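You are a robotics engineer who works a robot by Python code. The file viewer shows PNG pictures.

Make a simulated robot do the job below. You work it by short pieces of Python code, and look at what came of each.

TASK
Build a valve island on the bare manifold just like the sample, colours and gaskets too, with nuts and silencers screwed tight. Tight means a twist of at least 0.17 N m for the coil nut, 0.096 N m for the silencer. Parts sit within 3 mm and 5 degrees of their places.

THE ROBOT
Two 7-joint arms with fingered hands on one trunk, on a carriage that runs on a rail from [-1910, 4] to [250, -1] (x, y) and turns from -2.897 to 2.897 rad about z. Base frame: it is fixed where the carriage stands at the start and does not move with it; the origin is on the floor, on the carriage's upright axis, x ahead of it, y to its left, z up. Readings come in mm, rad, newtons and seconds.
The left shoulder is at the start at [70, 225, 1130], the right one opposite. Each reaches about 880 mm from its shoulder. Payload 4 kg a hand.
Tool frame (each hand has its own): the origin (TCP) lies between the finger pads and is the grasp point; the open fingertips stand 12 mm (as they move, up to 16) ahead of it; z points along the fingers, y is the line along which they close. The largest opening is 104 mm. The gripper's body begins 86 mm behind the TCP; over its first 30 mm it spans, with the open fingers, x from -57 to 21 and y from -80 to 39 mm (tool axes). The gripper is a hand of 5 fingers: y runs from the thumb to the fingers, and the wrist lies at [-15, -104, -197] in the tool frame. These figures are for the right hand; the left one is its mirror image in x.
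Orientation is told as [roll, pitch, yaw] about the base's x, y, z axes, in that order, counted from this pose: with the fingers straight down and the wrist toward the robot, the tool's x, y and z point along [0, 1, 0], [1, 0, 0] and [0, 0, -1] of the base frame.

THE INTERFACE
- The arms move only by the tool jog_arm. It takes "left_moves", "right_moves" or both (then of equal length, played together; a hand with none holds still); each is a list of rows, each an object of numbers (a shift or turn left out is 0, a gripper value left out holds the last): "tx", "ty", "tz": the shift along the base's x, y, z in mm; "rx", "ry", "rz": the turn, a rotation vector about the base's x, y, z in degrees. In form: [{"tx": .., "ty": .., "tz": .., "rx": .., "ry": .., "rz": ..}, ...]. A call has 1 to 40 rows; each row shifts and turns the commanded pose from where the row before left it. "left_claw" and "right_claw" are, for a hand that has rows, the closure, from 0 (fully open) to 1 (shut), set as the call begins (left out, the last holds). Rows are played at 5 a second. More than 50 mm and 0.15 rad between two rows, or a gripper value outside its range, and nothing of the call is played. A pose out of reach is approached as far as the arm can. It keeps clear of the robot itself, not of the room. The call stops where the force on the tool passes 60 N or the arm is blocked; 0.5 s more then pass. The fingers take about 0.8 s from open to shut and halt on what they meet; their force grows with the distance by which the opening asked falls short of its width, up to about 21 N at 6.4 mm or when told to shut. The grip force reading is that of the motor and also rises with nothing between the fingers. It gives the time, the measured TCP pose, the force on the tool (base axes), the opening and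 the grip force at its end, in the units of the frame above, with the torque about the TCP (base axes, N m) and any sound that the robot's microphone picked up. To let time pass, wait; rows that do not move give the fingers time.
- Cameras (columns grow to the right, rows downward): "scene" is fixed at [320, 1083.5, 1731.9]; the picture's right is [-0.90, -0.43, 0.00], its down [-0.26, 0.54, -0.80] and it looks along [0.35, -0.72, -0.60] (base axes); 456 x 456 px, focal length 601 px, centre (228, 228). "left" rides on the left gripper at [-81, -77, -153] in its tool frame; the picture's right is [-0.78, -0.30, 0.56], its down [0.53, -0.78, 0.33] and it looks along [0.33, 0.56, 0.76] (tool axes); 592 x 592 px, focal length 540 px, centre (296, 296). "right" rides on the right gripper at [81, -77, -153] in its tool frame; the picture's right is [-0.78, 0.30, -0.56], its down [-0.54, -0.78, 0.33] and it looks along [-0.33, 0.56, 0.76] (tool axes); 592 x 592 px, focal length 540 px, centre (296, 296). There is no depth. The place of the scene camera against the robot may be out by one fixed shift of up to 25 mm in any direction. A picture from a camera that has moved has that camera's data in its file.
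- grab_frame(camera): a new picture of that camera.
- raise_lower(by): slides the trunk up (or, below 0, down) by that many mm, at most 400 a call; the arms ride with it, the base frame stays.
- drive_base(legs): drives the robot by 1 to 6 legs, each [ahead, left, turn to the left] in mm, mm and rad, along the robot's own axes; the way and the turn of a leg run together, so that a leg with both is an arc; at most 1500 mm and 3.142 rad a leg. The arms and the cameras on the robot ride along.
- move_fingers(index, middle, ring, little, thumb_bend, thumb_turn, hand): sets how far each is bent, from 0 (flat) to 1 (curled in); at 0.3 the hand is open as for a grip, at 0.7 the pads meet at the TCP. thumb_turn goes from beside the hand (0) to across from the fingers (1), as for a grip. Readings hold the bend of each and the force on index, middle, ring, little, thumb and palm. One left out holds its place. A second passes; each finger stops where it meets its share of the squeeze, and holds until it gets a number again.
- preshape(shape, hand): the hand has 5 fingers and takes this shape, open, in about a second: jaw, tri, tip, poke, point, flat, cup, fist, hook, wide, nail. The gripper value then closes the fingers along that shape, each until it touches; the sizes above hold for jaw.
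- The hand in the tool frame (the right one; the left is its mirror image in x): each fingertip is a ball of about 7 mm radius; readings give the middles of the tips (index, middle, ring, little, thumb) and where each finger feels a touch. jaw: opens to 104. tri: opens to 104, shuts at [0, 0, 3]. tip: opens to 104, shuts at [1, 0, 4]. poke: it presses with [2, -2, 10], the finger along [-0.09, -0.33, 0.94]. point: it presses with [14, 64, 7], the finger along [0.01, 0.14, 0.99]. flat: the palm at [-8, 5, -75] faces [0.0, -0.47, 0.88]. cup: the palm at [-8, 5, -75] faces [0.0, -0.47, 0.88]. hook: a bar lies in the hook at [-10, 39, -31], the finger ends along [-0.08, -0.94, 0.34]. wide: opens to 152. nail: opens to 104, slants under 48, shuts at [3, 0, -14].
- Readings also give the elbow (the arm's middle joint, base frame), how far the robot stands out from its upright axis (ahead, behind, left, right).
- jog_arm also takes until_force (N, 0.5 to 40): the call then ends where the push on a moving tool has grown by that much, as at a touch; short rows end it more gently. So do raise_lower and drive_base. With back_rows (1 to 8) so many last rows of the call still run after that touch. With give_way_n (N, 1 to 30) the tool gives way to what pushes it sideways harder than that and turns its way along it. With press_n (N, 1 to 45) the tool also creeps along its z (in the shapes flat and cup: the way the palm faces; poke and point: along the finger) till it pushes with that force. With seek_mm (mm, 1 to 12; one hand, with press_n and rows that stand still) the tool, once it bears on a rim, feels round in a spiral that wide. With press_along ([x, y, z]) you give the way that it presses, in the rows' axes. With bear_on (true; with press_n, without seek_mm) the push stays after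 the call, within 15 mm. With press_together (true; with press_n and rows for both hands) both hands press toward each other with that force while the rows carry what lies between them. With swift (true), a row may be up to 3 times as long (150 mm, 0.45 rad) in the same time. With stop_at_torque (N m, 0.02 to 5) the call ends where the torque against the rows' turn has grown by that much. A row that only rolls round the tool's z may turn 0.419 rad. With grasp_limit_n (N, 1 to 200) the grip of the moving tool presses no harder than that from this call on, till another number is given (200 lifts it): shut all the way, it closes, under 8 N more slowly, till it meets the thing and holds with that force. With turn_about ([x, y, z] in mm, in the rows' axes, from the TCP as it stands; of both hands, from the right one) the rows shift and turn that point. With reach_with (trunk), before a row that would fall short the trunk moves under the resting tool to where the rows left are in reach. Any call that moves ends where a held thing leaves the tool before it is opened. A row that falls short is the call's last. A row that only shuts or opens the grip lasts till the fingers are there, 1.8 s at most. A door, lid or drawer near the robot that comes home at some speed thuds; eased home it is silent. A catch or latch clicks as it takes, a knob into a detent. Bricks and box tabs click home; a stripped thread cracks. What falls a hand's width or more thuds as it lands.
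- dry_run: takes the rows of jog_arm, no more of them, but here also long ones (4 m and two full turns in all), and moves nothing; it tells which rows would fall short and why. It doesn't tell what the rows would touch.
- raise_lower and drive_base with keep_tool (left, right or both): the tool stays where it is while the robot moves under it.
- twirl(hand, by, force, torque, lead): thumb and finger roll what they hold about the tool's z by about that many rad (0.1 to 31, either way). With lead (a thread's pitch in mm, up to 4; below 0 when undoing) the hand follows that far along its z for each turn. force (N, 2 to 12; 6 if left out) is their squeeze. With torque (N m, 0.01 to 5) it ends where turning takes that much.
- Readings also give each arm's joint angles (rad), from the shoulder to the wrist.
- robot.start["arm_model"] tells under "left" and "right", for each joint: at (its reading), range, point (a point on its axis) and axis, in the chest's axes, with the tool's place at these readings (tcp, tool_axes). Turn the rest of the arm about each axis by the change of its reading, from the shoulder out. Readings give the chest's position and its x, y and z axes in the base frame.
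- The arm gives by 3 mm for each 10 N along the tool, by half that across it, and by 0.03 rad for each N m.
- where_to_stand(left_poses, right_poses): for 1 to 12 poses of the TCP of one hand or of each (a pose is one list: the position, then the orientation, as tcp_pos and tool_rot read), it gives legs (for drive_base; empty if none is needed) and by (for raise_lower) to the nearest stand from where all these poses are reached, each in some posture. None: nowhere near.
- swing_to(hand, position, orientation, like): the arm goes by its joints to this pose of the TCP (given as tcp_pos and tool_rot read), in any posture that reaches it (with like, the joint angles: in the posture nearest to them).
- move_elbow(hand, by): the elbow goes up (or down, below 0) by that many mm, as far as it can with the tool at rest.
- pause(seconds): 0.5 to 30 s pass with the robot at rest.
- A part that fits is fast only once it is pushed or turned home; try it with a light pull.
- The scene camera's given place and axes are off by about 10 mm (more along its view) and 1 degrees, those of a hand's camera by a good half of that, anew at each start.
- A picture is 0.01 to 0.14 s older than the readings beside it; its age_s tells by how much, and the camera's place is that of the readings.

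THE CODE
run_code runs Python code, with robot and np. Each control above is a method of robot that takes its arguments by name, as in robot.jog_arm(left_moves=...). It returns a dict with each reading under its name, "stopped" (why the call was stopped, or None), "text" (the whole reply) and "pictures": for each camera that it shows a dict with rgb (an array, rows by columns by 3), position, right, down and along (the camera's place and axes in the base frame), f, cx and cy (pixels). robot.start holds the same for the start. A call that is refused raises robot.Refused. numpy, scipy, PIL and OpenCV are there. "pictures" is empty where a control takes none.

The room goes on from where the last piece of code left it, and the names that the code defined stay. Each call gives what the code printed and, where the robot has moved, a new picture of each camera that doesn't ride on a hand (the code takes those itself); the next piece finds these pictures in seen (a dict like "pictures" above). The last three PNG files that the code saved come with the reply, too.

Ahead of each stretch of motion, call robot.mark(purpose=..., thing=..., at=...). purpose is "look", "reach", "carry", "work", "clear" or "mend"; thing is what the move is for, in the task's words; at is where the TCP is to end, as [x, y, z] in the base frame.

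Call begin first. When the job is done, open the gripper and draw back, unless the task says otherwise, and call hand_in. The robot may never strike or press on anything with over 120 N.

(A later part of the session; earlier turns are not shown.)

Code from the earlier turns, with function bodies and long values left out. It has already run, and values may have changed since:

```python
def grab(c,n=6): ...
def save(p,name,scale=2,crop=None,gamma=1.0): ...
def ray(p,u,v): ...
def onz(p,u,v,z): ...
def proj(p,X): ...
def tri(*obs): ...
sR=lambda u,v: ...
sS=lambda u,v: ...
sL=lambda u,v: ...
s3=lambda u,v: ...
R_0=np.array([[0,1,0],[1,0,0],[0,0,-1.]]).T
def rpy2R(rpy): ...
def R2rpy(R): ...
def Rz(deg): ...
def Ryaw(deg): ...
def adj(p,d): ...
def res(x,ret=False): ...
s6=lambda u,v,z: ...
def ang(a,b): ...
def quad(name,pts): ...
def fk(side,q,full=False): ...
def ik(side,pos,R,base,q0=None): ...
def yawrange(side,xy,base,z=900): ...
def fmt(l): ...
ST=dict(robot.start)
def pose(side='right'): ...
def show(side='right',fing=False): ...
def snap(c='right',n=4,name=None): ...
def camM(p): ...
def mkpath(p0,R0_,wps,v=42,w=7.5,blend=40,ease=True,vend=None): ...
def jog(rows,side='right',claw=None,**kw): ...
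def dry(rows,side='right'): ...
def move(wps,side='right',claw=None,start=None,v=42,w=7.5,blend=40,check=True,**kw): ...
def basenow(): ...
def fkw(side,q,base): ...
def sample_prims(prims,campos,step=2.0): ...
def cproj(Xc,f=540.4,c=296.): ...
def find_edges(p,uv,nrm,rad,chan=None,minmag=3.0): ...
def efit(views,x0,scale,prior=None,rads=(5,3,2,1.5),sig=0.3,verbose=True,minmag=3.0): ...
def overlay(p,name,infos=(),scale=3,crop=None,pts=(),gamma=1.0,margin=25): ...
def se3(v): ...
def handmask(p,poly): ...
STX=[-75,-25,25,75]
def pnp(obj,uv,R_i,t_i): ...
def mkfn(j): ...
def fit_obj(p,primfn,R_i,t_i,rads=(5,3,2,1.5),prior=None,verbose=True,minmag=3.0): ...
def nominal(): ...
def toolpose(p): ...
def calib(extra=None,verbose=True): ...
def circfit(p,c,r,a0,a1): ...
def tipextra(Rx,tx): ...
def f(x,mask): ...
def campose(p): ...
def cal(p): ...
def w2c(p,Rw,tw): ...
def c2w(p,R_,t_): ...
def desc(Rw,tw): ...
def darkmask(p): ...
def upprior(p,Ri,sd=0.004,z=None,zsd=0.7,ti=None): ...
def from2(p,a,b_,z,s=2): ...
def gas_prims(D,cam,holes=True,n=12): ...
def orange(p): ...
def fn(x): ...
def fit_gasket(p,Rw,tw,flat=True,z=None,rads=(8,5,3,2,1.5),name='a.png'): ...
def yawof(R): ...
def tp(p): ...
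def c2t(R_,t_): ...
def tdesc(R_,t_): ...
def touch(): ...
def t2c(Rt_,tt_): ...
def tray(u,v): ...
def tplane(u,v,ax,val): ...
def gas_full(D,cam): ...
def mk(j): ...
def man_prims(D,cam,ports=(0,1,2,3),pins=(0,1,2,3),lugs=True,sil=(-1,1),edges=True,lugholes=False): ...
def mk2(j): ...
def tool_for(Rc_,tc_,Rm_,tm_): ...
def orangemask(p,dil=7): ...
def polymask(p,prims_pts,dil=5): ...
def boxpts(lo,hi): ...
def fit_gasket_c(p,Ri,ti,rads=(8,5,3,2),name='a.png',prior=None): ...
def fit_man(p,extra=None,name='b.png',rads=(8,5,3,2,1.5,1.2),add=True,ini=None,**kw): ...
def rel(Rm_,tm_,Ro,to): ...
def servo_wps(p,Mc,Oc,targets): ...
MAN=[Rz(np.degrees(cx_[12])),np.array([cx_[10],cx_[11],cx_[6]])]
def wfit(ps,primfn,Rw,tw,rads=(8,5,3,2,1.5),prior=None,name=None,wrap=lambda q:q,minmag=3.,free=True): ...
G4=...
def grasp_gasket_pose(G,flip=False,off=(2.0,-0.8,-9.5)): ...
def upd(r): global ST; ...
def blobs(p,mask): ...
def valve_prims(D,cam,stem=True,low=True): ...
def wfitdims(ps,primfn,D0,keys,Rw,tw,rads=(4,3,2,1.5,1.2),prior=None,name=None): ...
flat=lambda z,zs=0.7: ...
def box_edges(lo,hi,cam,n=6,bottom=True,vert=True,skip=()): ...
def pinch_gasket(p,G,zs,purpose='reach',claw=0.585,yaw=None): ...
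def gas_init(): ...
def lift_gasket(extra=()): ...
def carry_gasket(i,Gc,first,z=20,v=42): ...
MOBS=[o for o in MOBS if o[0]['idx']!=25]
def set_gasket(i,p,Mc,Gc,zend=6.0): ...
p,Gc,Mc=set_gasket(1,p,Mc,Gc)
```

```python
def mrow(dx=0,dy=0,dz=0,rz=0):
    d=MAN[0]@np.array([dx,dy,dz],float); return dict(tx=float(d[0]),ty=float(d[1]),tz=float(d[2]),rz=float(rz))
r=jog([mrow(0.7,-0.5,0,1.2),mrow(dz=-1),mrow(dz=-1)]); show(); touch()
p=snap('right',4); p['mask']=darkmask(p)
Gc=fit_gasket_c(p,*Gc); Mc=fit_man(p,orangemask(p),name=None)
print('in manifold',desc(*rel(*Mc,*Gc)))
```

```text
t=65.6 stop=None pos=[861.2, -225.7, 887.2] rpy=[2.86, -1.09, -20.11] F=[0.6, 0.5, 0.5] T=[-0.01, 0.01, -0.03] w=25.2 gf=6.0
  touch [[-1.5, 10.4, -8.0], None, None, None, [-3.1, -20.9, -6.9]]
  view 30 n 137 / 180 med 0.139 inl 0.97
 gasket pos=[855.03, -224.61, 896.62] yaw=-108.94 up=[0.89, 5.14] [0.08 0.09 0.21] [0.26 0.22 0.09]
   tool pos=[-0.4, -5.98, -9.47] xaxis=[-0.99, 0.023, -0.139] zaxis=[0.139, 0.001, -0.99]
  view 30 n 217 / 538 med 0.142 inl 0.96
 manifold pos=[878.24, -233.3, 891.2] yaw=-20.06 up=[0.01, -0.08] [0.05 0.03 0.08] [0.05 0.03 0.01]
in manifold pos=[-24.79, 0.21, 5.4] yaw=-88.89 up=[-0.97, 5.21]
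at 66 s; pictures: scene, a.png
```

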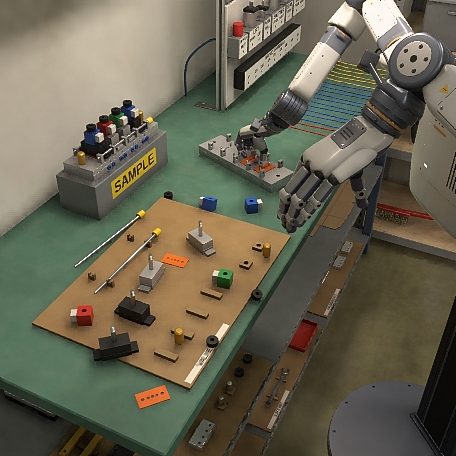

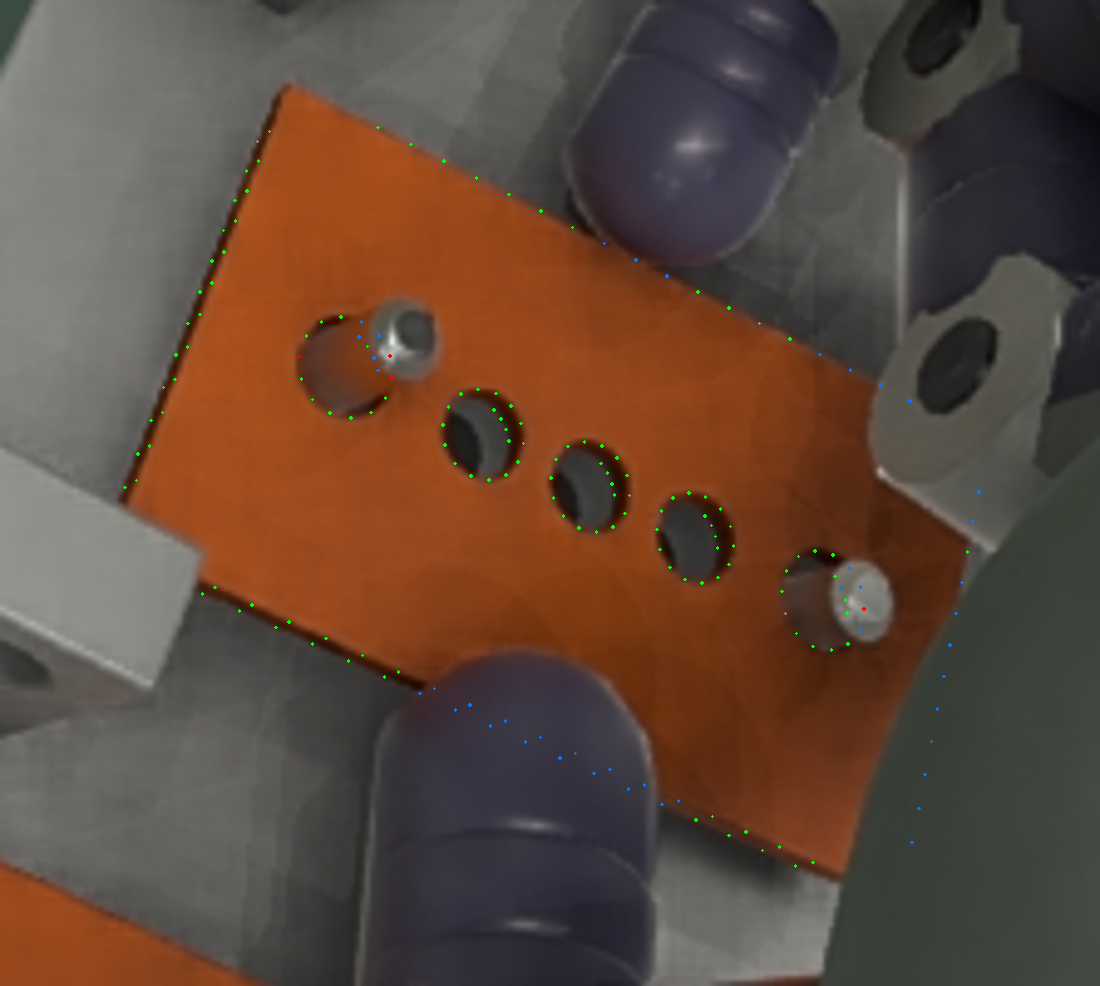

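```python
def release_gasket(i):
    p0,_=pose(); robot.mark(purpose='clear',thing='gasket',at=[float(p0[0]),float(p0[1]),float(p0[2]+58)])
    r=jog([{},{}],claw=0.585); r=jog([{'tz':6},{'tz':18},{'tz':24},{'tz':10}]); show()
    p=snap('right',4); p['mask']=darkmask(p)
    Mc=fit_man(p,orangemask(p),name=None)
    Rq,tq=fit_gasket_c(p,Mc[0]@Rz(-90),Mc[0]@[STX[i],0,2]+Mc[1],rads=(3,2),name=None)
    print('in manifold',desc(*rel(*Mc,Rq,tq))); save(p,'r.png',2); return p
p=release_gasket(1)
def mw(X): return MAN[0]@np.array(X,float)+MAN[1]
seed=np.array([1.2,1.0,-1.2,1.4,1.1,-1.2,0.2])
for h in (55,62):
    print(h); b2=(244,h,1242)
    for n,pos,y in [('g4',(702,539,860),139),('g4h',(702,539,910),139),('gs3',mw((25,0,0)),-20),('gs4',mw((75,0,0)),-20),('v1',mw((-75,0,25)),70),('v1h',mw((-75,0,90)),70),('v2',mw((-25,0,25)),70),('v4',mw((75,0,25)),70),('vB2',(812,490,893),42),('vB1',(830,398,893),2),('vG1',(817,146,893),156),('vG1',(817,146,893),-24),('g2',(844,214,860),94),('red',(908,450,893),31),('red',(908,450,893),121)]:
        q,e,el=ik('right',pos,Ryaw(y),b2,seed); print('  ',n,y,q,round(e,1),el)
```

```text
t=68.4 stop=None pos=[859.4, -226.2, 944.8] rpy=[2.75, -1.09, -20.11] F=[-0.4, 0.5, -0.3] T=[0.01, -0.02, 0.0] w=43.6 gf=0.1
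  view 31 n 289 / 538 med 0.1 inl 0.99
 manifold pos=[877.75, -234.23, 891.4] yaw=-20.07 up=[-0.06, 0.07] [0.04 0.03 0.09] [0.05 0.03 0.01]
  view 31 n 166 / 180 med 0.15 inl 0.95
 gasket pos=[854.22, -225.91, 894.28] yaw=-108.78 up=[0.57, -0.51] [0.12 0.1  0.33] [0.34 0.24 0.09]
   tool pos=[-4.23, -6.45, 49.97] xaxis=[-0.999, 0.025, -0.043] zaxis=[0.044, 0.032, -0.999]
in manifold pos=[-24.95, -0.26, 2.92] yaw=-88.71 up=[0.79, -0.34]
55
   g4 139 [ 1.25 -0.04 -0.87  0.12  1.5  -1.22 -1.53] 3.6 [ 632.96  211.02 1147.01]
   g4h 139 [ 1.24  0.08 -0.93  0.41  1.52 -1.3  -1.33] 0.0 [ 663.76  189.69 1144.3 ]
   gs3 -20 [ 1.63  2.3  -2.08  1.99  0.62 -0.95  1.42] 0.0 [ 563.79 -397.88 1218.56]
   gs4 -20 [ 1.57  2.19 -2.05  1.81  0.73 -0.85  1.38] 0.0 [ 598.97 -386.18 1232.19]
   v1 70 [ 1.69  2.52 -1.96  1.9   1.97 -0.92 -1.11] 0.0 [ 493.58 -409.23 1203.65]
   v1h 70 [ 1.46  2.52 -1.77  1.95  2.16 -0.91 -1.11] 0.0 [ 493.9  -410.35 1268.45]
   v2 70 [ 1.92  2.46 -1.93  1.71  1.86 -1.13 -1.11] 0.0 [ 520.75 -395.27 1149.27]
   v4 70 [ 2.08  2.22 -1.97  1.26  1.89 -1.26 -1.27] 0.0 [ 606.99 -366.53 1142.43]
   vB2 42 [ 1.12  0.44 -1.22  1.16  0.61 -1.14  1.  ] 0.0 [ 738.38   89.1  1110.47]
   vB1 2 [ 1.06  0.52 -1.19  1.35  0.48 -1.62  1.65] 0.0 [ 748.76   59.7  1099.95]
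   vG1 156 [ 0.78  1.21 -0.98  1.5   1.98 -1.4  -1.65] 0.0 [ 783.31 -166.6  1153.21]
   vG1 -24 [ 0.79  1.1  -1.13  2.04  0.64 -1.88  2.2 ] 0.0 [ 782.64 -136.54 1127.5 ]
   g2 94 [ 0.81  1.27 -1.19  1.66  1.61 -0.64 -0.47] 0.0 [ 782.36 -179.17 1164.95]
   red 31 [ 1.15  0.51 -1.21  1.    0.65 -1.1   1.01] 0.0 [ 753.14   73.   1123.53]
   red 121 [ 1.3   0.28 -0.88  0.12  1.6  -1.22 -1.51] 17.9 [ 718.36  146.63 1165.21]
62
   g4 139 [ 1.1   0.3  -0.94  0.63  1.55 -1.22 -1.27] 0.0 [ 690.81  180.6  1103.04]
   g4h 139 [ 1.15  0.36 -0.96  0.76  1.56 -1.27 -1.15] 0.0 [ 708.33  172.16 1118.83]
   gs3 -20 [ 1.69  2.52 -2.06  1.97  0.65 -0.93  1.28] 0.0 [ 540.82 -375.76 1202.32]
   gs4 -20 [ 1.71  2.42 -2.04  1.79  0.75 -0.88  1.19] 0.0 [ 573.18 -367.45 1200.2 ]
   v1 70 [ 1.25  2.52 -2.04  1.85  2.58 -0.65 -1.59] 0.0 [ 544.8  -368.6  1317.76]
   v1h 70 [ 0.99  2.52 -1.87  1.87  2.81 -0.72 -1.65] 12.7 [ 560.06 -342.07 1383.14]
   v2 70 [ 1.56  2.52 -1.96  1.66  2.23 -0.91 -1.34] 0.0 [ 540.33 -378.17 1236.41]
   v4 70 [ 2.11  2.36 -1.81  1.2   1.79 -1.39 -1.32] 0.0 [ 607.14 -333.66 1120.77]
   vB2 42 [ 1.06  0.64 -1.17  1.31  0.61 -1.18  1.07] 0.0 [ 759.77   89.36 1109.77]
   vB1 2 [ 1.    0.71 -1.15  1.48  0.51 -1.65  1.7 ] 0.0 [ 768.05   61.76 1103.06]
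   vG1 156 [ 0.83  1.44 -1.2   1.57  2.16 -1.25 -1.75] 0.0 [ 795.18 -155.53 1205.09]
   vG1 -24 [ 0.83  1.31 -1.25  2.12  0.73 -1.78  2.34] 0.0 [ 799.95 -122.8  1174.67]
   g2 94 [ 0.84  1.46 -1.34  1.73  1.75 -0.48 -0.51] 0.0 [ 793.04 -162.37 1208.06]
   red 31 [ 1.08  0.72 -1.16  1.17  0.65 -1.13  1.07] 0.0 [ 774.16   68.74 1122.98]
   red 121 [ 1.28  0.42 -0.79  0.12  1.55 -1.29 -1.53] 2.4 [ 731.26  167.12 1163.78]
at 68 s; pictures: scene, r.png
```

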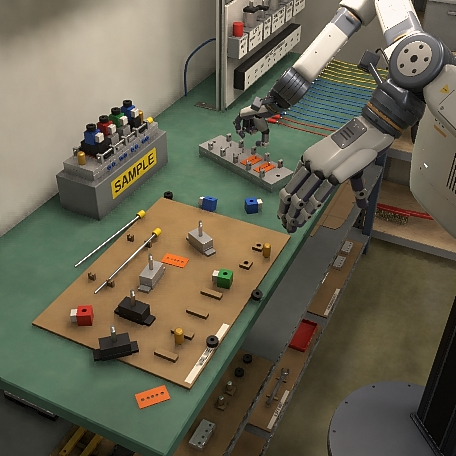

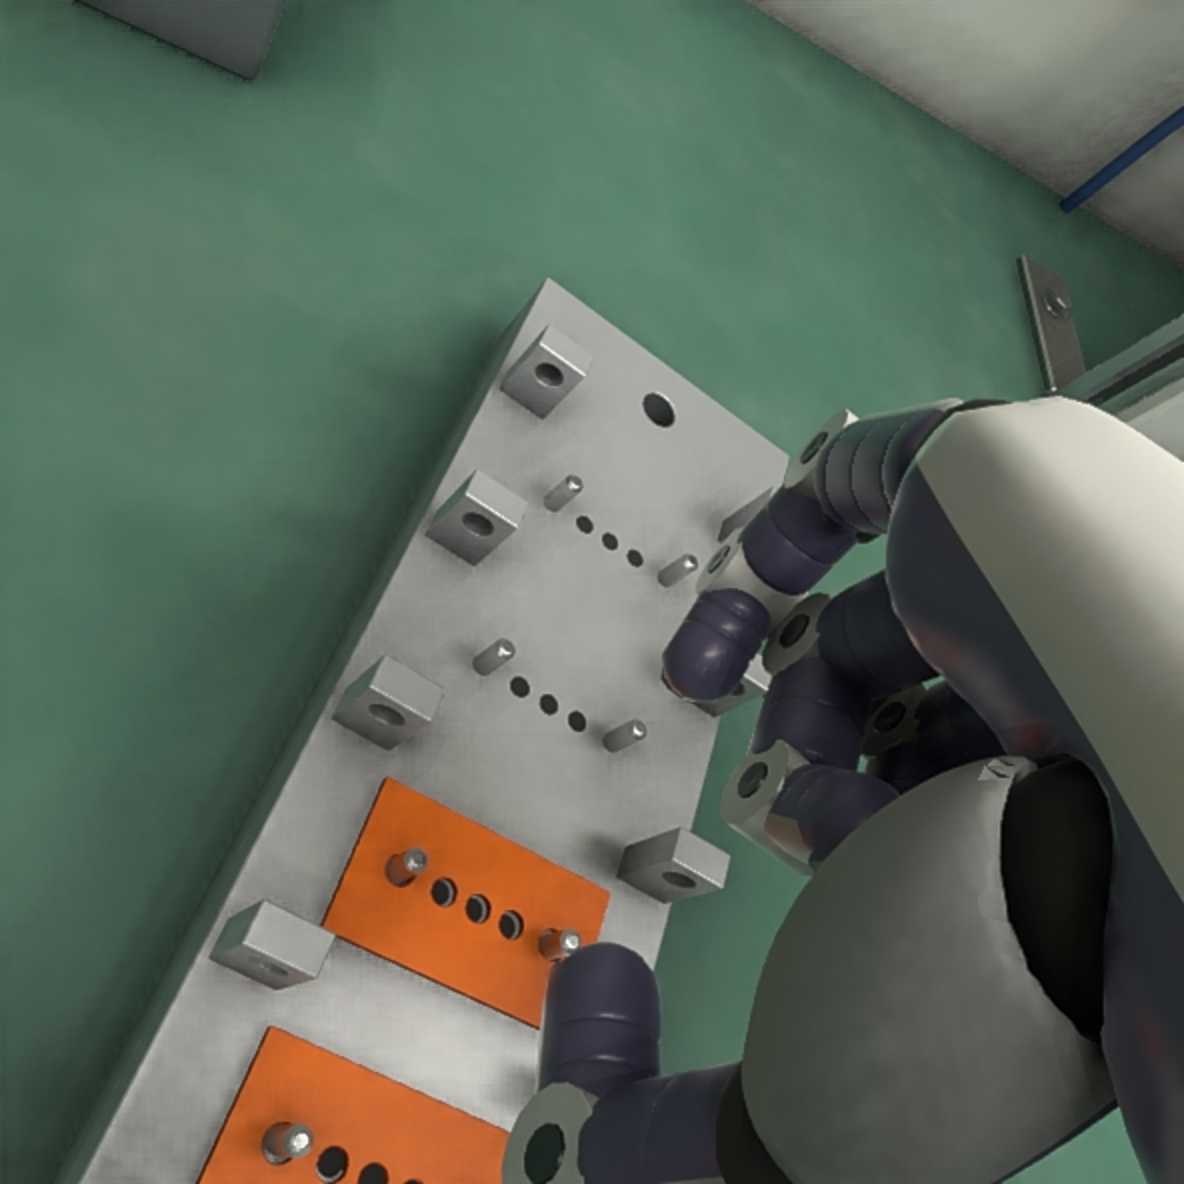

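```python
robot.mark(purpose='reach',thing='gasket',at=[702,539,900])
r=upd(robot.drive_base(legs=[[0,0,float(np.radians(18))]])); show(fing=True); print(basenow())
wps=[((860,60,990),Ryaw(22)),((735,420,985),Ryaw(118)),((702,539,935),Ryaw(139.3)),((702,539,900),None)]
rows=mkpath(*pose(),wps); d=dry(rows)['text']; print(len(rows),d)
if d.startswith('every'):
    move(wps); show(fing=True)
    p=snap('right',4); p['mask']=darkmask(p)
    Gc=fit_gasket_c(p,*w2c(p,*G4)); G4=c2w(p,*Gc); save(p,'r.png',2)
```

```text
t=70.0 stop=None pos=[899.4, -23.2, 943.7] rpy=[2.86, -0.92, -2.18] F=[0.1, -0.4, -0.1] T=[0.03, -0.02, 0.01] w=43.6 gf=0.0
  tips=[[0.6, 28.6, -14.0], [-7.6, -3.9, -46.5], [-25.1, -7.2, -54.9], [-36.4, -8.4, -61.7], [1.6, -30.2, -15.3]] ff=[0.0, 0.0, 0.1, 0.1, 0.0, 0.0] bend=[0.63, 0.93, 0.95, 0.96, 0.4, 1.0] q=[0.696, 2.037, -1.401, 2.208, 0.597, -0.864, 1.972] elbow=[708.4, -270.3, 1353.4]
(243.4, np.float64(61.594856419573205), 1245.5)
22 every row is in reach
right fingertips at the last pose, as now bent (base frame): [[679.0, 557.0, 914.0], [710.0, 543.0, 947.0], [724.0, 553.0, 955.0], [731.0, 561.0, 962.0], [724.0, 519.0, 914.0]]
t=74.8 stop=None pos=[701.3, 541.2, 896.6] rpy=[-0.17, -0.11, 139.17] F=[0.3, 0.9, -0.1] T=[0.03, 0.02, 0.01] w=43.6 gf=0.0
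  >> ["right joints allow a turn about the tool's z of: [2.967, -0.175]"]
t=74.8 stop=None pos=[701.3, 541.2, 896.6] rpy=[-0.17, -0.11, 139.17] F=[0.3, 0.9, -0.1] T=[0.03, 0.02, 0.01] w=43.6 gf=0.0
  tips=[[0.6, 28.6, -14.0], [-7.6, -3.9, -46.5], [-25.1, -7.2, -54.9], [-36.4, -8.4, -61.7], [1.6, -30.2, -15.3]] ff=[0.0, 0.0, 0.0, 0.0, 0.1, 0.1] bend=[0.63, 0.93, 0.95, 0.96, 0.4, 1.0] q=[1.122, 0.311, -0.904, 0.7, 1.508, -1.274, -1.204] elbow=[695.7, 178.2, 1113.0]
  view 32 n 44 / 168 med 0.158 inl 0.75
 gasket pos=[697.75, 540.22, 869.2] yaw=32.55 up=[-36.07, 42.61] [0.06 0.53 0.12] [0.21 0.17 0.26]
   tool pos=[2.55, 1.76, 27.64] xaxis=[-0.83, -0.247, -0.5] zaxis=[-0.153, 0.963, -0.222]
at 75 s; pictures: scene, a.png, r.png
```

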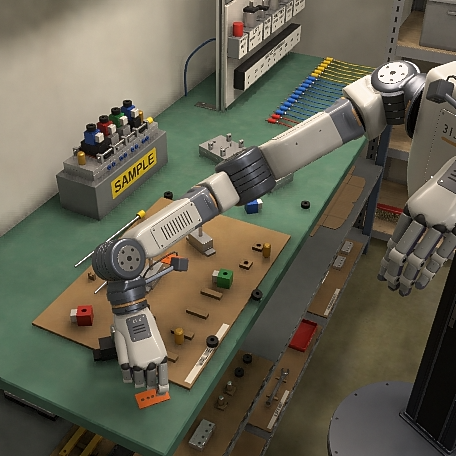

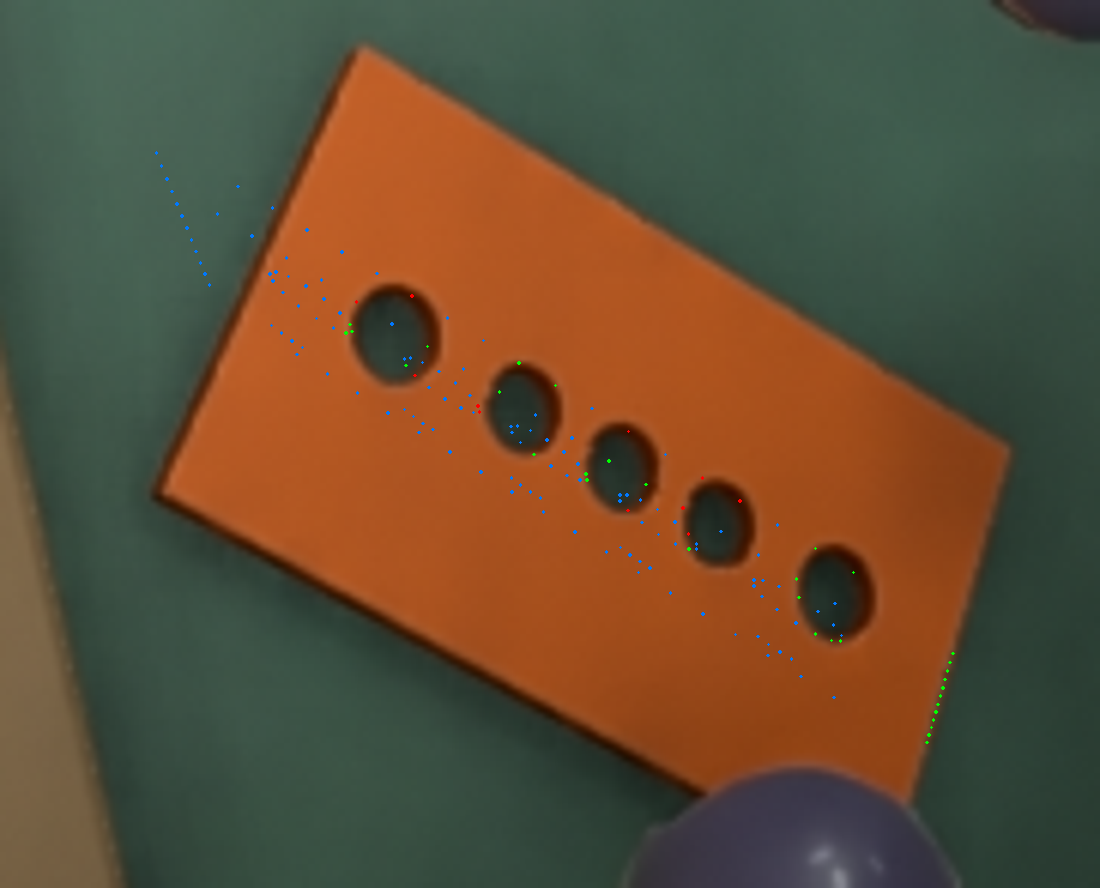

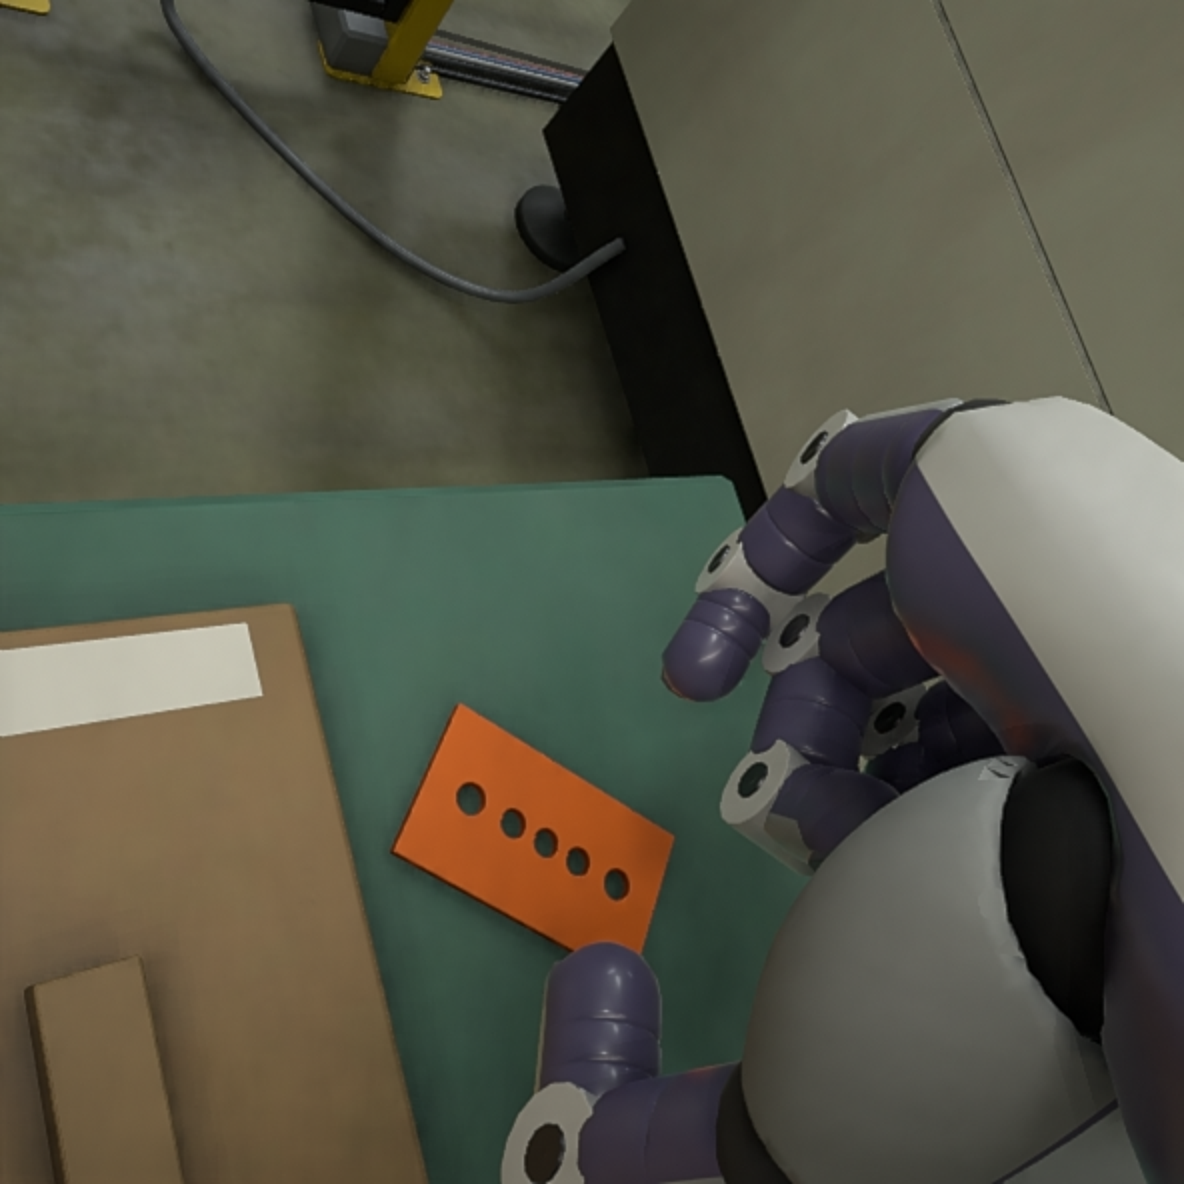

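```python
def gasket_by_holes(p,G,z):
    uv0=cproj(w2c(p,*G)[1]); H=[b_[0] for b_ in blobs(p,~orangemask(p,1)) if 25<b_[1]<450 and np.linalg.norm(b_[0]-uv0)<85]
    H=sorted(H,key=lambda c:c[0]); assert len(H)==5,H
    G=from2(p,H[0],H[-1],z,s=1); Ri,ti=w2c(p,*G)
    Gc=fit_gasket_c(p,Ri,ti,rads=(4,3,2),prior=upprior(p,Ri,0.004)); return c2w(p,*Gc)
G4=gasket_by_holes(p,(Rz(49),np.array([702,542,868.])),868.)
def pinch_gasket(p,G,purpose='reach',claw=0.585,yaw=None):
    y=yawof(G[0])+90; cur=yawof(pose()[1]@R_0.T) if yaw is None else yaw
    y=y+180*round((cur-y)/180); Rg=Ryaw(y); tg=G[1]-Rg@[-0.5,-2.5,0]; tg[2]=G[1][2]-9.0+2.5
    robot.mark(purpose=purpose,thing='gasket',at=[float(v) for v in tg])
    move([(tg+[0,0,20],Rg),(tg,None)],start=tp(p),v=25,blend=15,claw=claw)
    for k in range(3):
        r=jog([{}]*(6 if k==0 else 3),press_n=3); show(); touch()
        ff=ST['right_finger forces']
        if ff[0]+ff[4]>2: break
    r=jog([{}]*5,claw=1.0,press_n=3,grasp_limit_n=6); show(fing=True); touch()
assert abs(G4[1][2]-868)<2.5 and abs(G4[0][2,2])>0.999
pinch_gasket(p,G4)
ff=ST['right_finger forces']
if min(ff[0],ff[4])>4: p,Gc=lift_gasket()
```

```text
view 32 n 169 / 180 med 0.071 inl 1.0
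 gasket pos=[699.9, 549.05, 863.24] yaw=49.05 up=[0.04, -0.14] [0.13 0.12 0.28] [0.24 0.19 0.08]
   tool pos=[-5.51, 5.89, 33.63] xaxis=[-1.0, -0.003, 0.001] zaxis=[-0.001, 0.0, -1.0]
Traceback (most recent call last):
  File "code54", line 18, in <module>
    assert abs(G4[1][2]-868)<2.5 and abs(G4[0][2,2])>0.999
           ^^^^^^^^^^^^^^^^^^^^^^^^^^^^^^^^^^^^^^^^^^^^^^^
AssertionError
at 75 s; pictures: a.png
```

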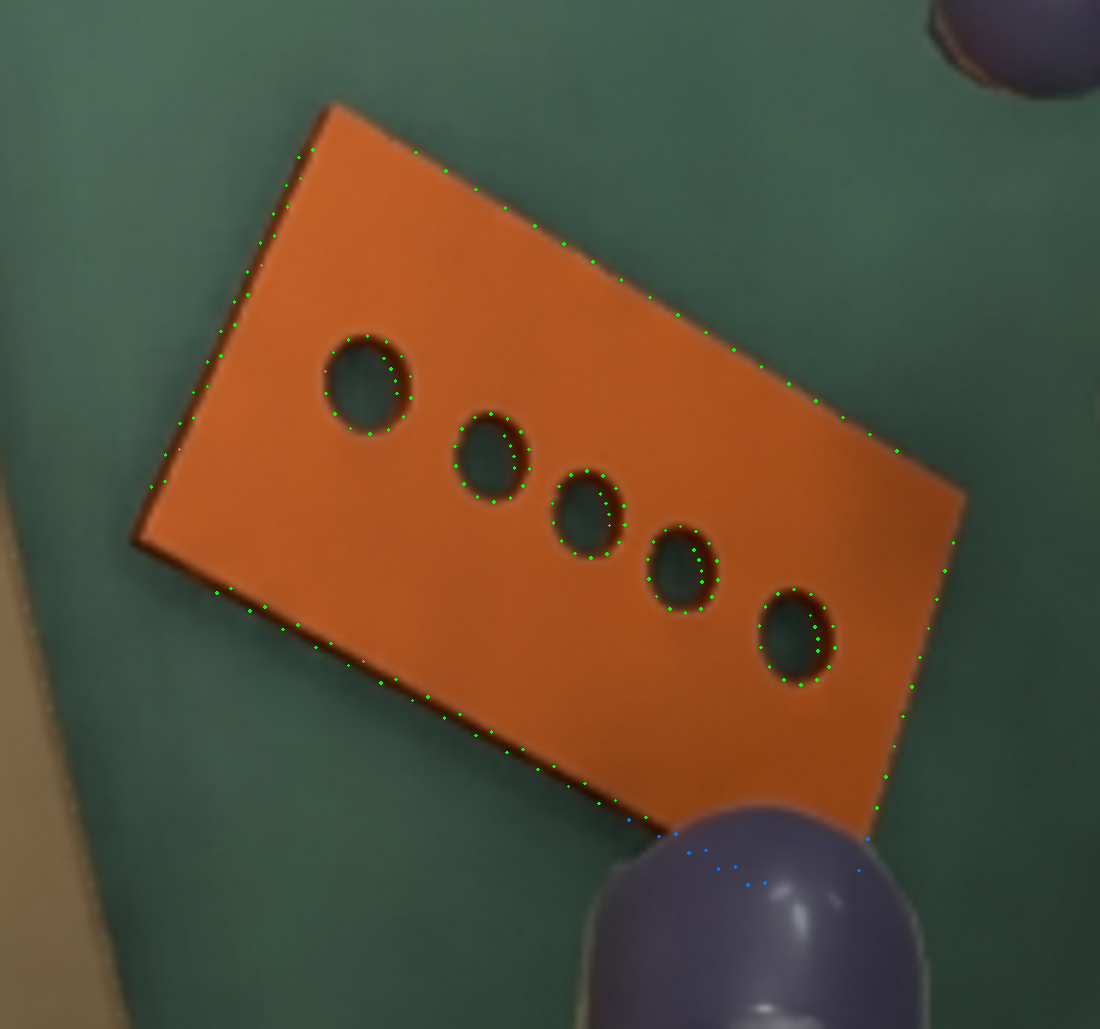

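```python
pinch_gasket(p,G4)
ff=ST['right_finger forces']
if min(ff[0],ff[4])>4: p,Gc=lift_gasket()
```

```text
t=75.9 stop=None pos=[698.0, 548.2, 860.3] rpy=[-0.17, -0.23, 139.17] F=[0.3, -0.7, -0.5] T=[-0.05, -0.03, 0.0] w=43.6 gf=0.1
  >> ["right joints allow a turn about the tool's z of: [2.793, 0.0]"]
t=77.4 stop=None pos=[698.9, 548.4, 854.7] rpy=[-0.23, -0.11, 139.17] F=[0.5, -0.1, 2.6] T=[0.03, 0.03, 0.03] w=43.5 gf=0.1
  touch [[4.4, 24.6, -7.2], None, None, None, [-2.0, -24.0, -6.9]]
t=79.0 stop=None pos=[699.0, 547.5, 853.1] rpy=[-0.23, -0.11, 139.06] F=[2.2, -1.3, 4.8] T=[-0.01, 0.0, 0.02] w=26.7 gf=6.6
  tips=[[3.1, 16.2, -13.8], [-8.4, -4.3, -48.9], [-25.3, -7.6, -56.8], [-35.8, -7.8, -62.9], [2.0, -26.3, -14.5]] ff=[6.7, 0.0, 0.0, 0.1, 9.1, 0.0] bend=[0.72, 0.94, 0.96, 0.97, 0.47, 1.0] q=[1.122, 0.209, -0.885, 0.471, 1.506, -1.22, -1.358] elbow=[670.4, 198.7, 1108.6]
  touch [[0.1, 11.8, -7.8], None, None, None, [-1.1, -21.3, -6.8]]
t=80.4 stop=None pos=[699.0, 549.3, 890.8] rpy=[-0.23, -0.11, 139.17] F=[-0.4, 0.4, 0.1] T=[0.02, -0.01, 0.0] w=25.9 gf=6.3
  tips=[[2.0, 17.6, -13.3], [-8.8, -1.8, -58.4], [-25.5, -5.6, -65.7], [-37.1, -5.2, -69.8], [2.5, -25.4, -13.9]] ff=[5.5, 0.1, 0.1, 0.0, 5.5, 0.0] bend=[0.72, 1.0, 1.0, 1.0, 0.49, 1.0] q=[1.134, 0.265, -0.881, 0.618, 1.487, -1.269, -1.246] elbow=[688.3, 188.5, 1114.9]
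  touch [[-2.0, 11.5, -8.4], None, None, None, [-2.1, -20.1, -7.2]]
  view 33 n 149 / 180 med 0.127 inl 0.99
 gasket pos=[702.75, 546.33, 900.62] yaw=48.77 up=[-1.12, -1.6] [0.11 0.1  0.21] [0.24 0.16 0.08]
   tool pos=[-0.95, -4.59, -9.4] xaxis=[-1.0, -0.006, -0.03] zaxis=[0.03, -0.001, -1.0]
edges [-1.06 11.41 -9.43] [ -0.85 -20.59  -9.37]
at 80 s; pictures: scene, a.png
```

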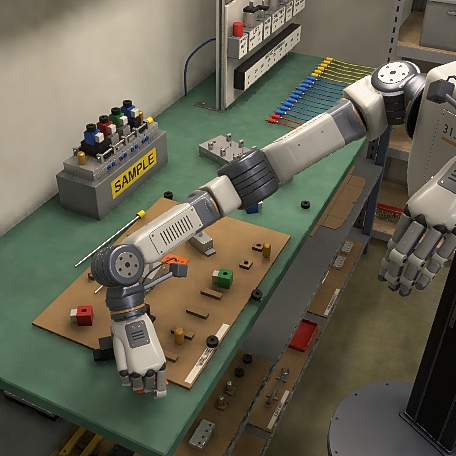

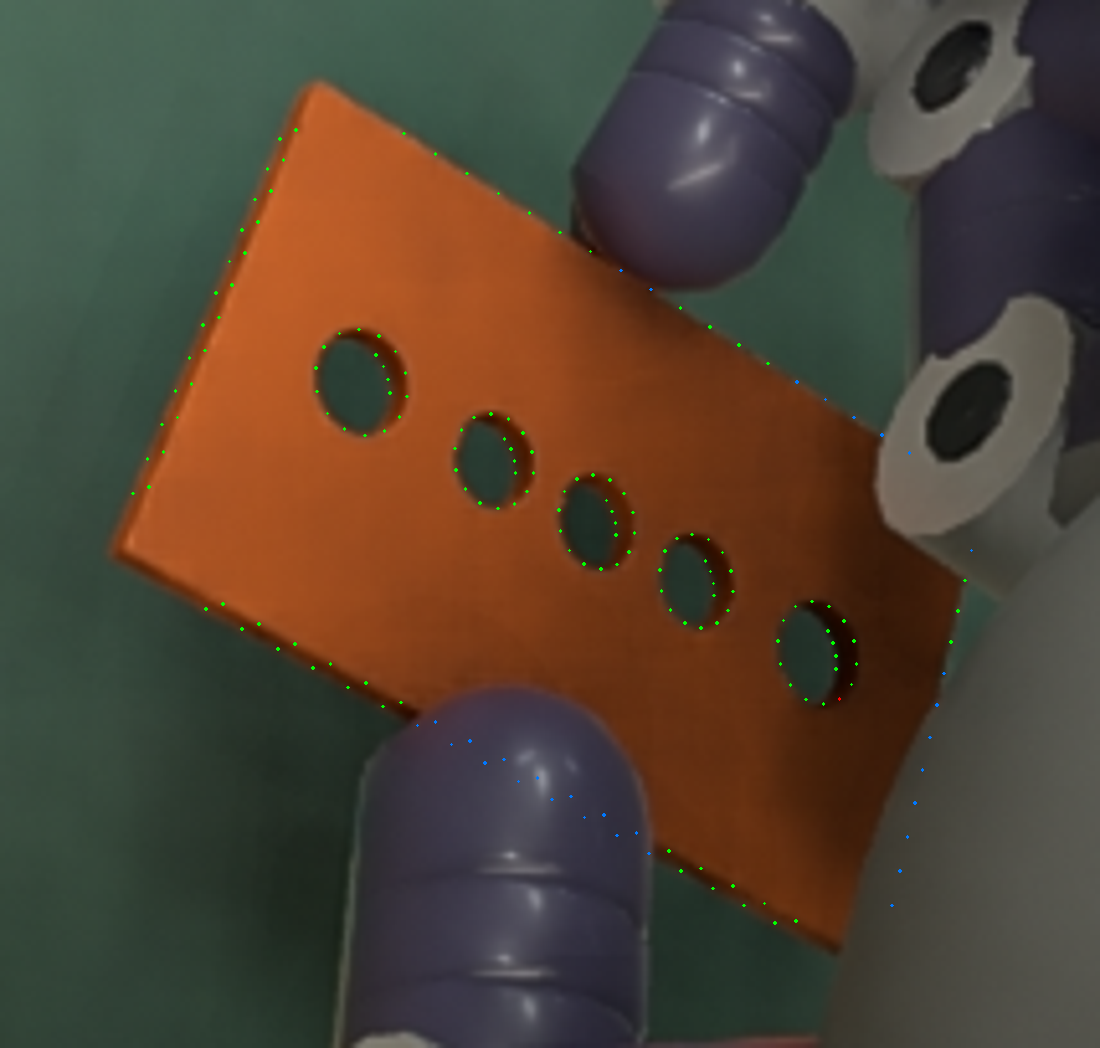

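```python
robot.mark(purpose='carry',thing='gasket',at=[905,-244,902])
move([((699,540,935),None),((700,440,965),Ryaw(115))]); assert not ST['stopped']
r=upd(robot.drive_base(legs=[[0,0,float(np.radians(-12))]])); show(); touch(); print(basenow()); assert not ST['stopped']
p,Gc,Mc=carry_gasket(2,Gc,[((820,60,968),Ryaw(40))])
```

```text
t=82.3 stop=None pos=[701.0, 440.5, 964.4] rpy=[0.46, 0.17, 115.11] F=[0.1, -0.3, 0.8] T=[-0.02, 0.0, 0.01] w=25.9 gf=5.7
  >> ["right joints allow a turn about the tool's z of: [3.316, -2.443]"]
t=83.6 stop=None pos=[783.0, 337.2, 963.1] rpy=[0.34, 0.17, 103.08] F=[0.1, 0.6, 0.3] T=[-0.01, 0.01, 0.01] w=26.3 gf=5.5
  touch [[-2.2, 11.7, -7.8], None, None, None, [-2.9, -19.1, -7.0]]
(242.7, np.float64(49.595082627894215), 1244.6)
19 every row is in reach [  1.72   0.08 -19.74]
t=88.4 stop=None pos=[906.6, -247.5, 903.5] rpy=[1.66, 0.11, -19.6] F=[-0.1, 0.0, -0.6] T=[-0.02, -0.02, 0.0] w=26.4 gf=6.3
  >> ["right joints allow a turn about the tool's z of: [2.094, -6.283]"]
  touch [[-1.9, 11.5, -8.0], None, None, None, [-2.7, -20.6, -7.0]]
  view 34 n 145 / 180 med 0.109 inl 0.97
 gasket pos=[901.49, -247.89, 913.32] yaw=-109.55 up=[0.82, 1.7] [0.1  0.09 0.2 ] [0.23 0.19 0.09]
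   tool pos=[-1.32, -4.77, -9.3] xaxis=[-0.998, 0.001, -0.063] zaxis=[0.063, 0.001, -0.998]
  view 34 n 164 / 538 med 0.149 inl 0.96
 manifold pos=[877.46, -233.16, 891.12] yaw=-20.03 up=[0.01, 0.05] [0.06 0.04 0.14] [0.07 0.05 0.02]
in manifold pos=[27.63, -5.63, 22.2] yaw=-89.51 up=[0.19, 1.83]
at 88 s; pictures: scene, a.png, b.png
```

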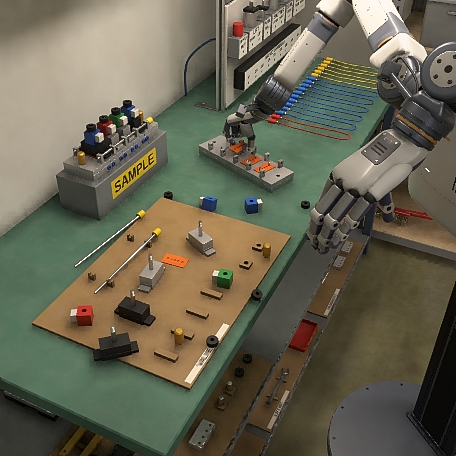

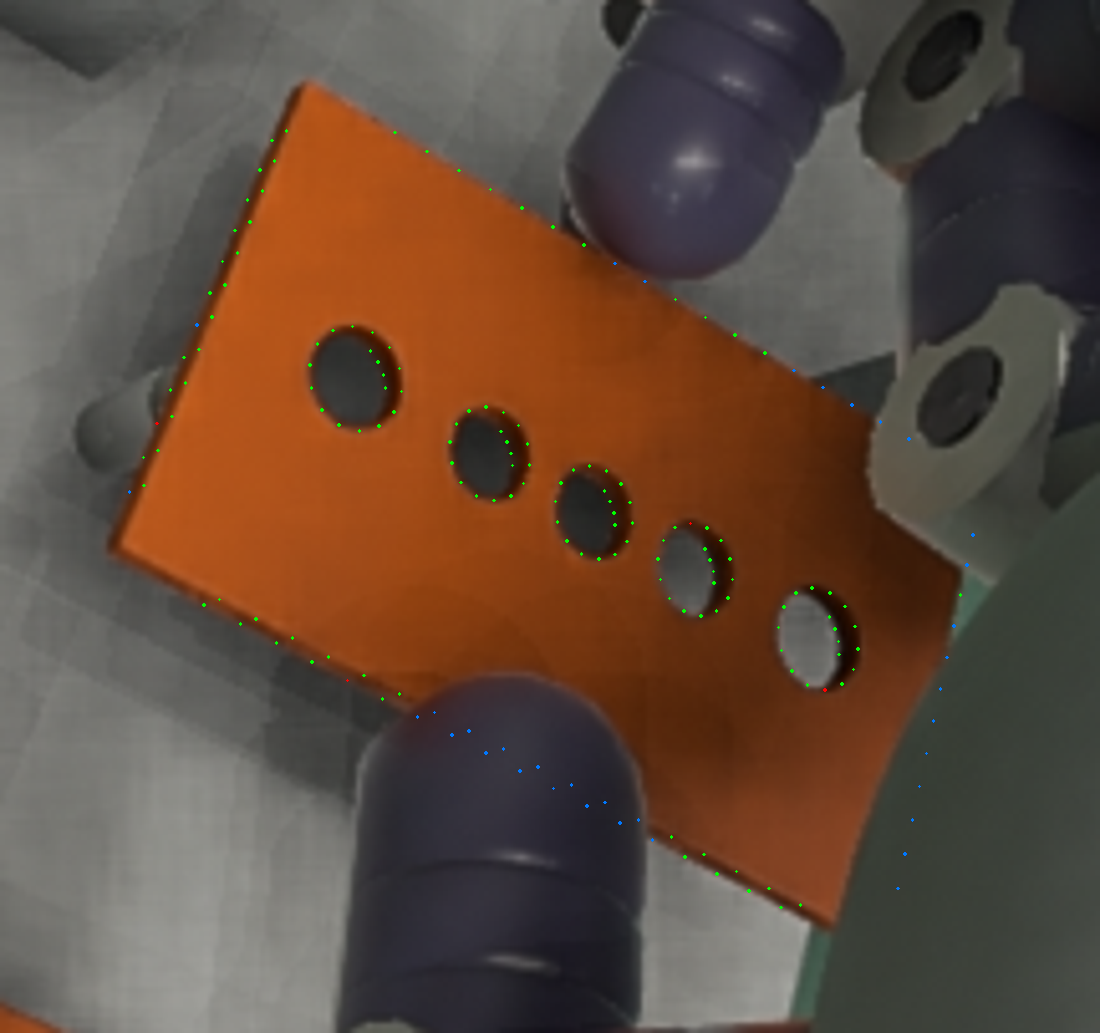

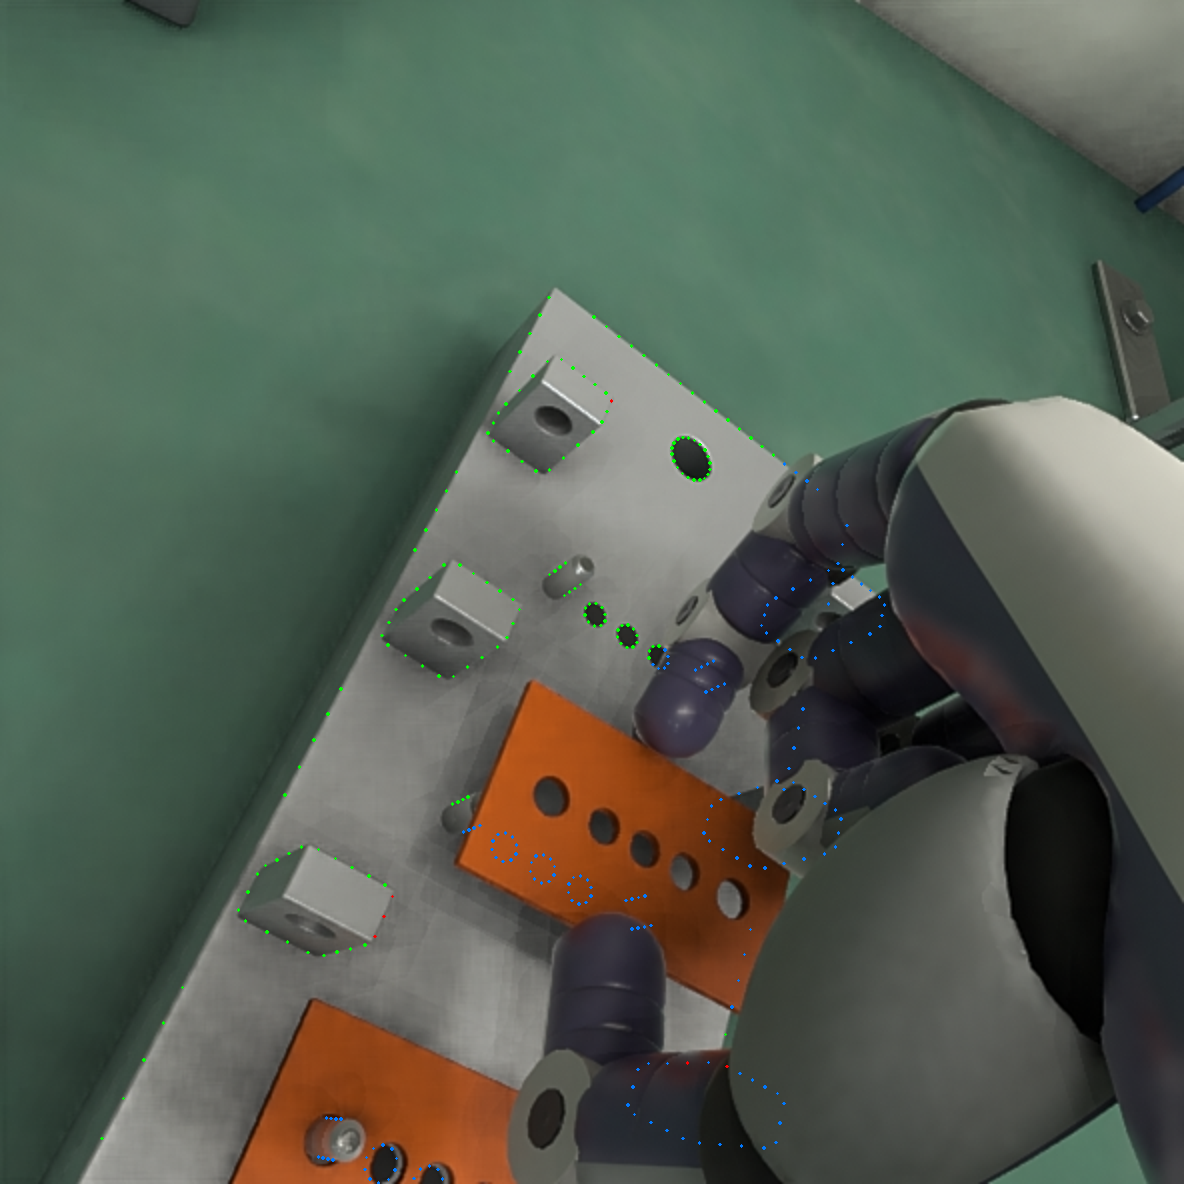

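```python
def step_gasket(i,p,Mc,Gc,zs):
    Rrel,trel=rel(*Mc,*Gc); Rr_=Rz(-90-yawof(Rrel))@Rrel
    st,wps=servo_wps(p,Mc,Gc,[(Rr_,(STX[i],0,z)) for z in zs])
    robot.mark(purpose='carry',thing='gasket',at=[float(v) for v in wps[-1][0]])
    move(wps,start=st,v=4,w=2,blend=2.5); assert not ST['stopped']
    p=snap('right',4); p['mask']=darkmask(p)
    Gc=fit_gasket_c(p,*Gc); Mc=fit_man(p,orangemask(p),name=None)
    print('in manifold',desc(*rel(*Mc,*Gc))); return p,Gc,Mc
p,Gc,Mc=step_gasket(2,p,Mc,Gc,[16.5])
Rrel,trel=rel(*Mc,*Gc)
if np.hypot(trel[0]-25,trel[1])<1.5: p,Gc,Mc=step_gasket(2,p,Mc,Gc,[14.5,5.5])
```

```text
t=89.3 stop=None pos=[905.8, -240.1, 896.3] rpy=[1.66, 0.11, -20.17] F=[0.1, 0.0, 0.6] T=[0.04, 0.01, -0.02] w=26.3 gf=6.1
  >> ["right joints allow a turn about the tool's z of: [1.92, -6.283]"]
  view 35 n 140 / 180 med 0.119 inl 0.99
 gasket pos=[900.94, -241.1, 905.79] yaw=-109.50 up=[0.08, 2.08] [0.11 0.09 0.23] [0.26 0.18 0.09]
   tool pos=[-1.5, -4.89, -9.11] xaxis=[-0.998, 0.012, -0.065] zaxis=[0.065, -0.013, -0.998]
  view 35 n 140 / 538 med 0.14 inl 0.96
 manifold pos=[878.05, -234.34, 891.06] yaw=-20.06 up=[-0.0, -0.04] [0.06 0.04 0.15] [0.07 0.05 0.02]
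in manifold pos=[23.82, 1.51, 14.73] yaw=-89.43 up=[-0.65, 2.02]
at 89 s; pictures: scene, a.png
```

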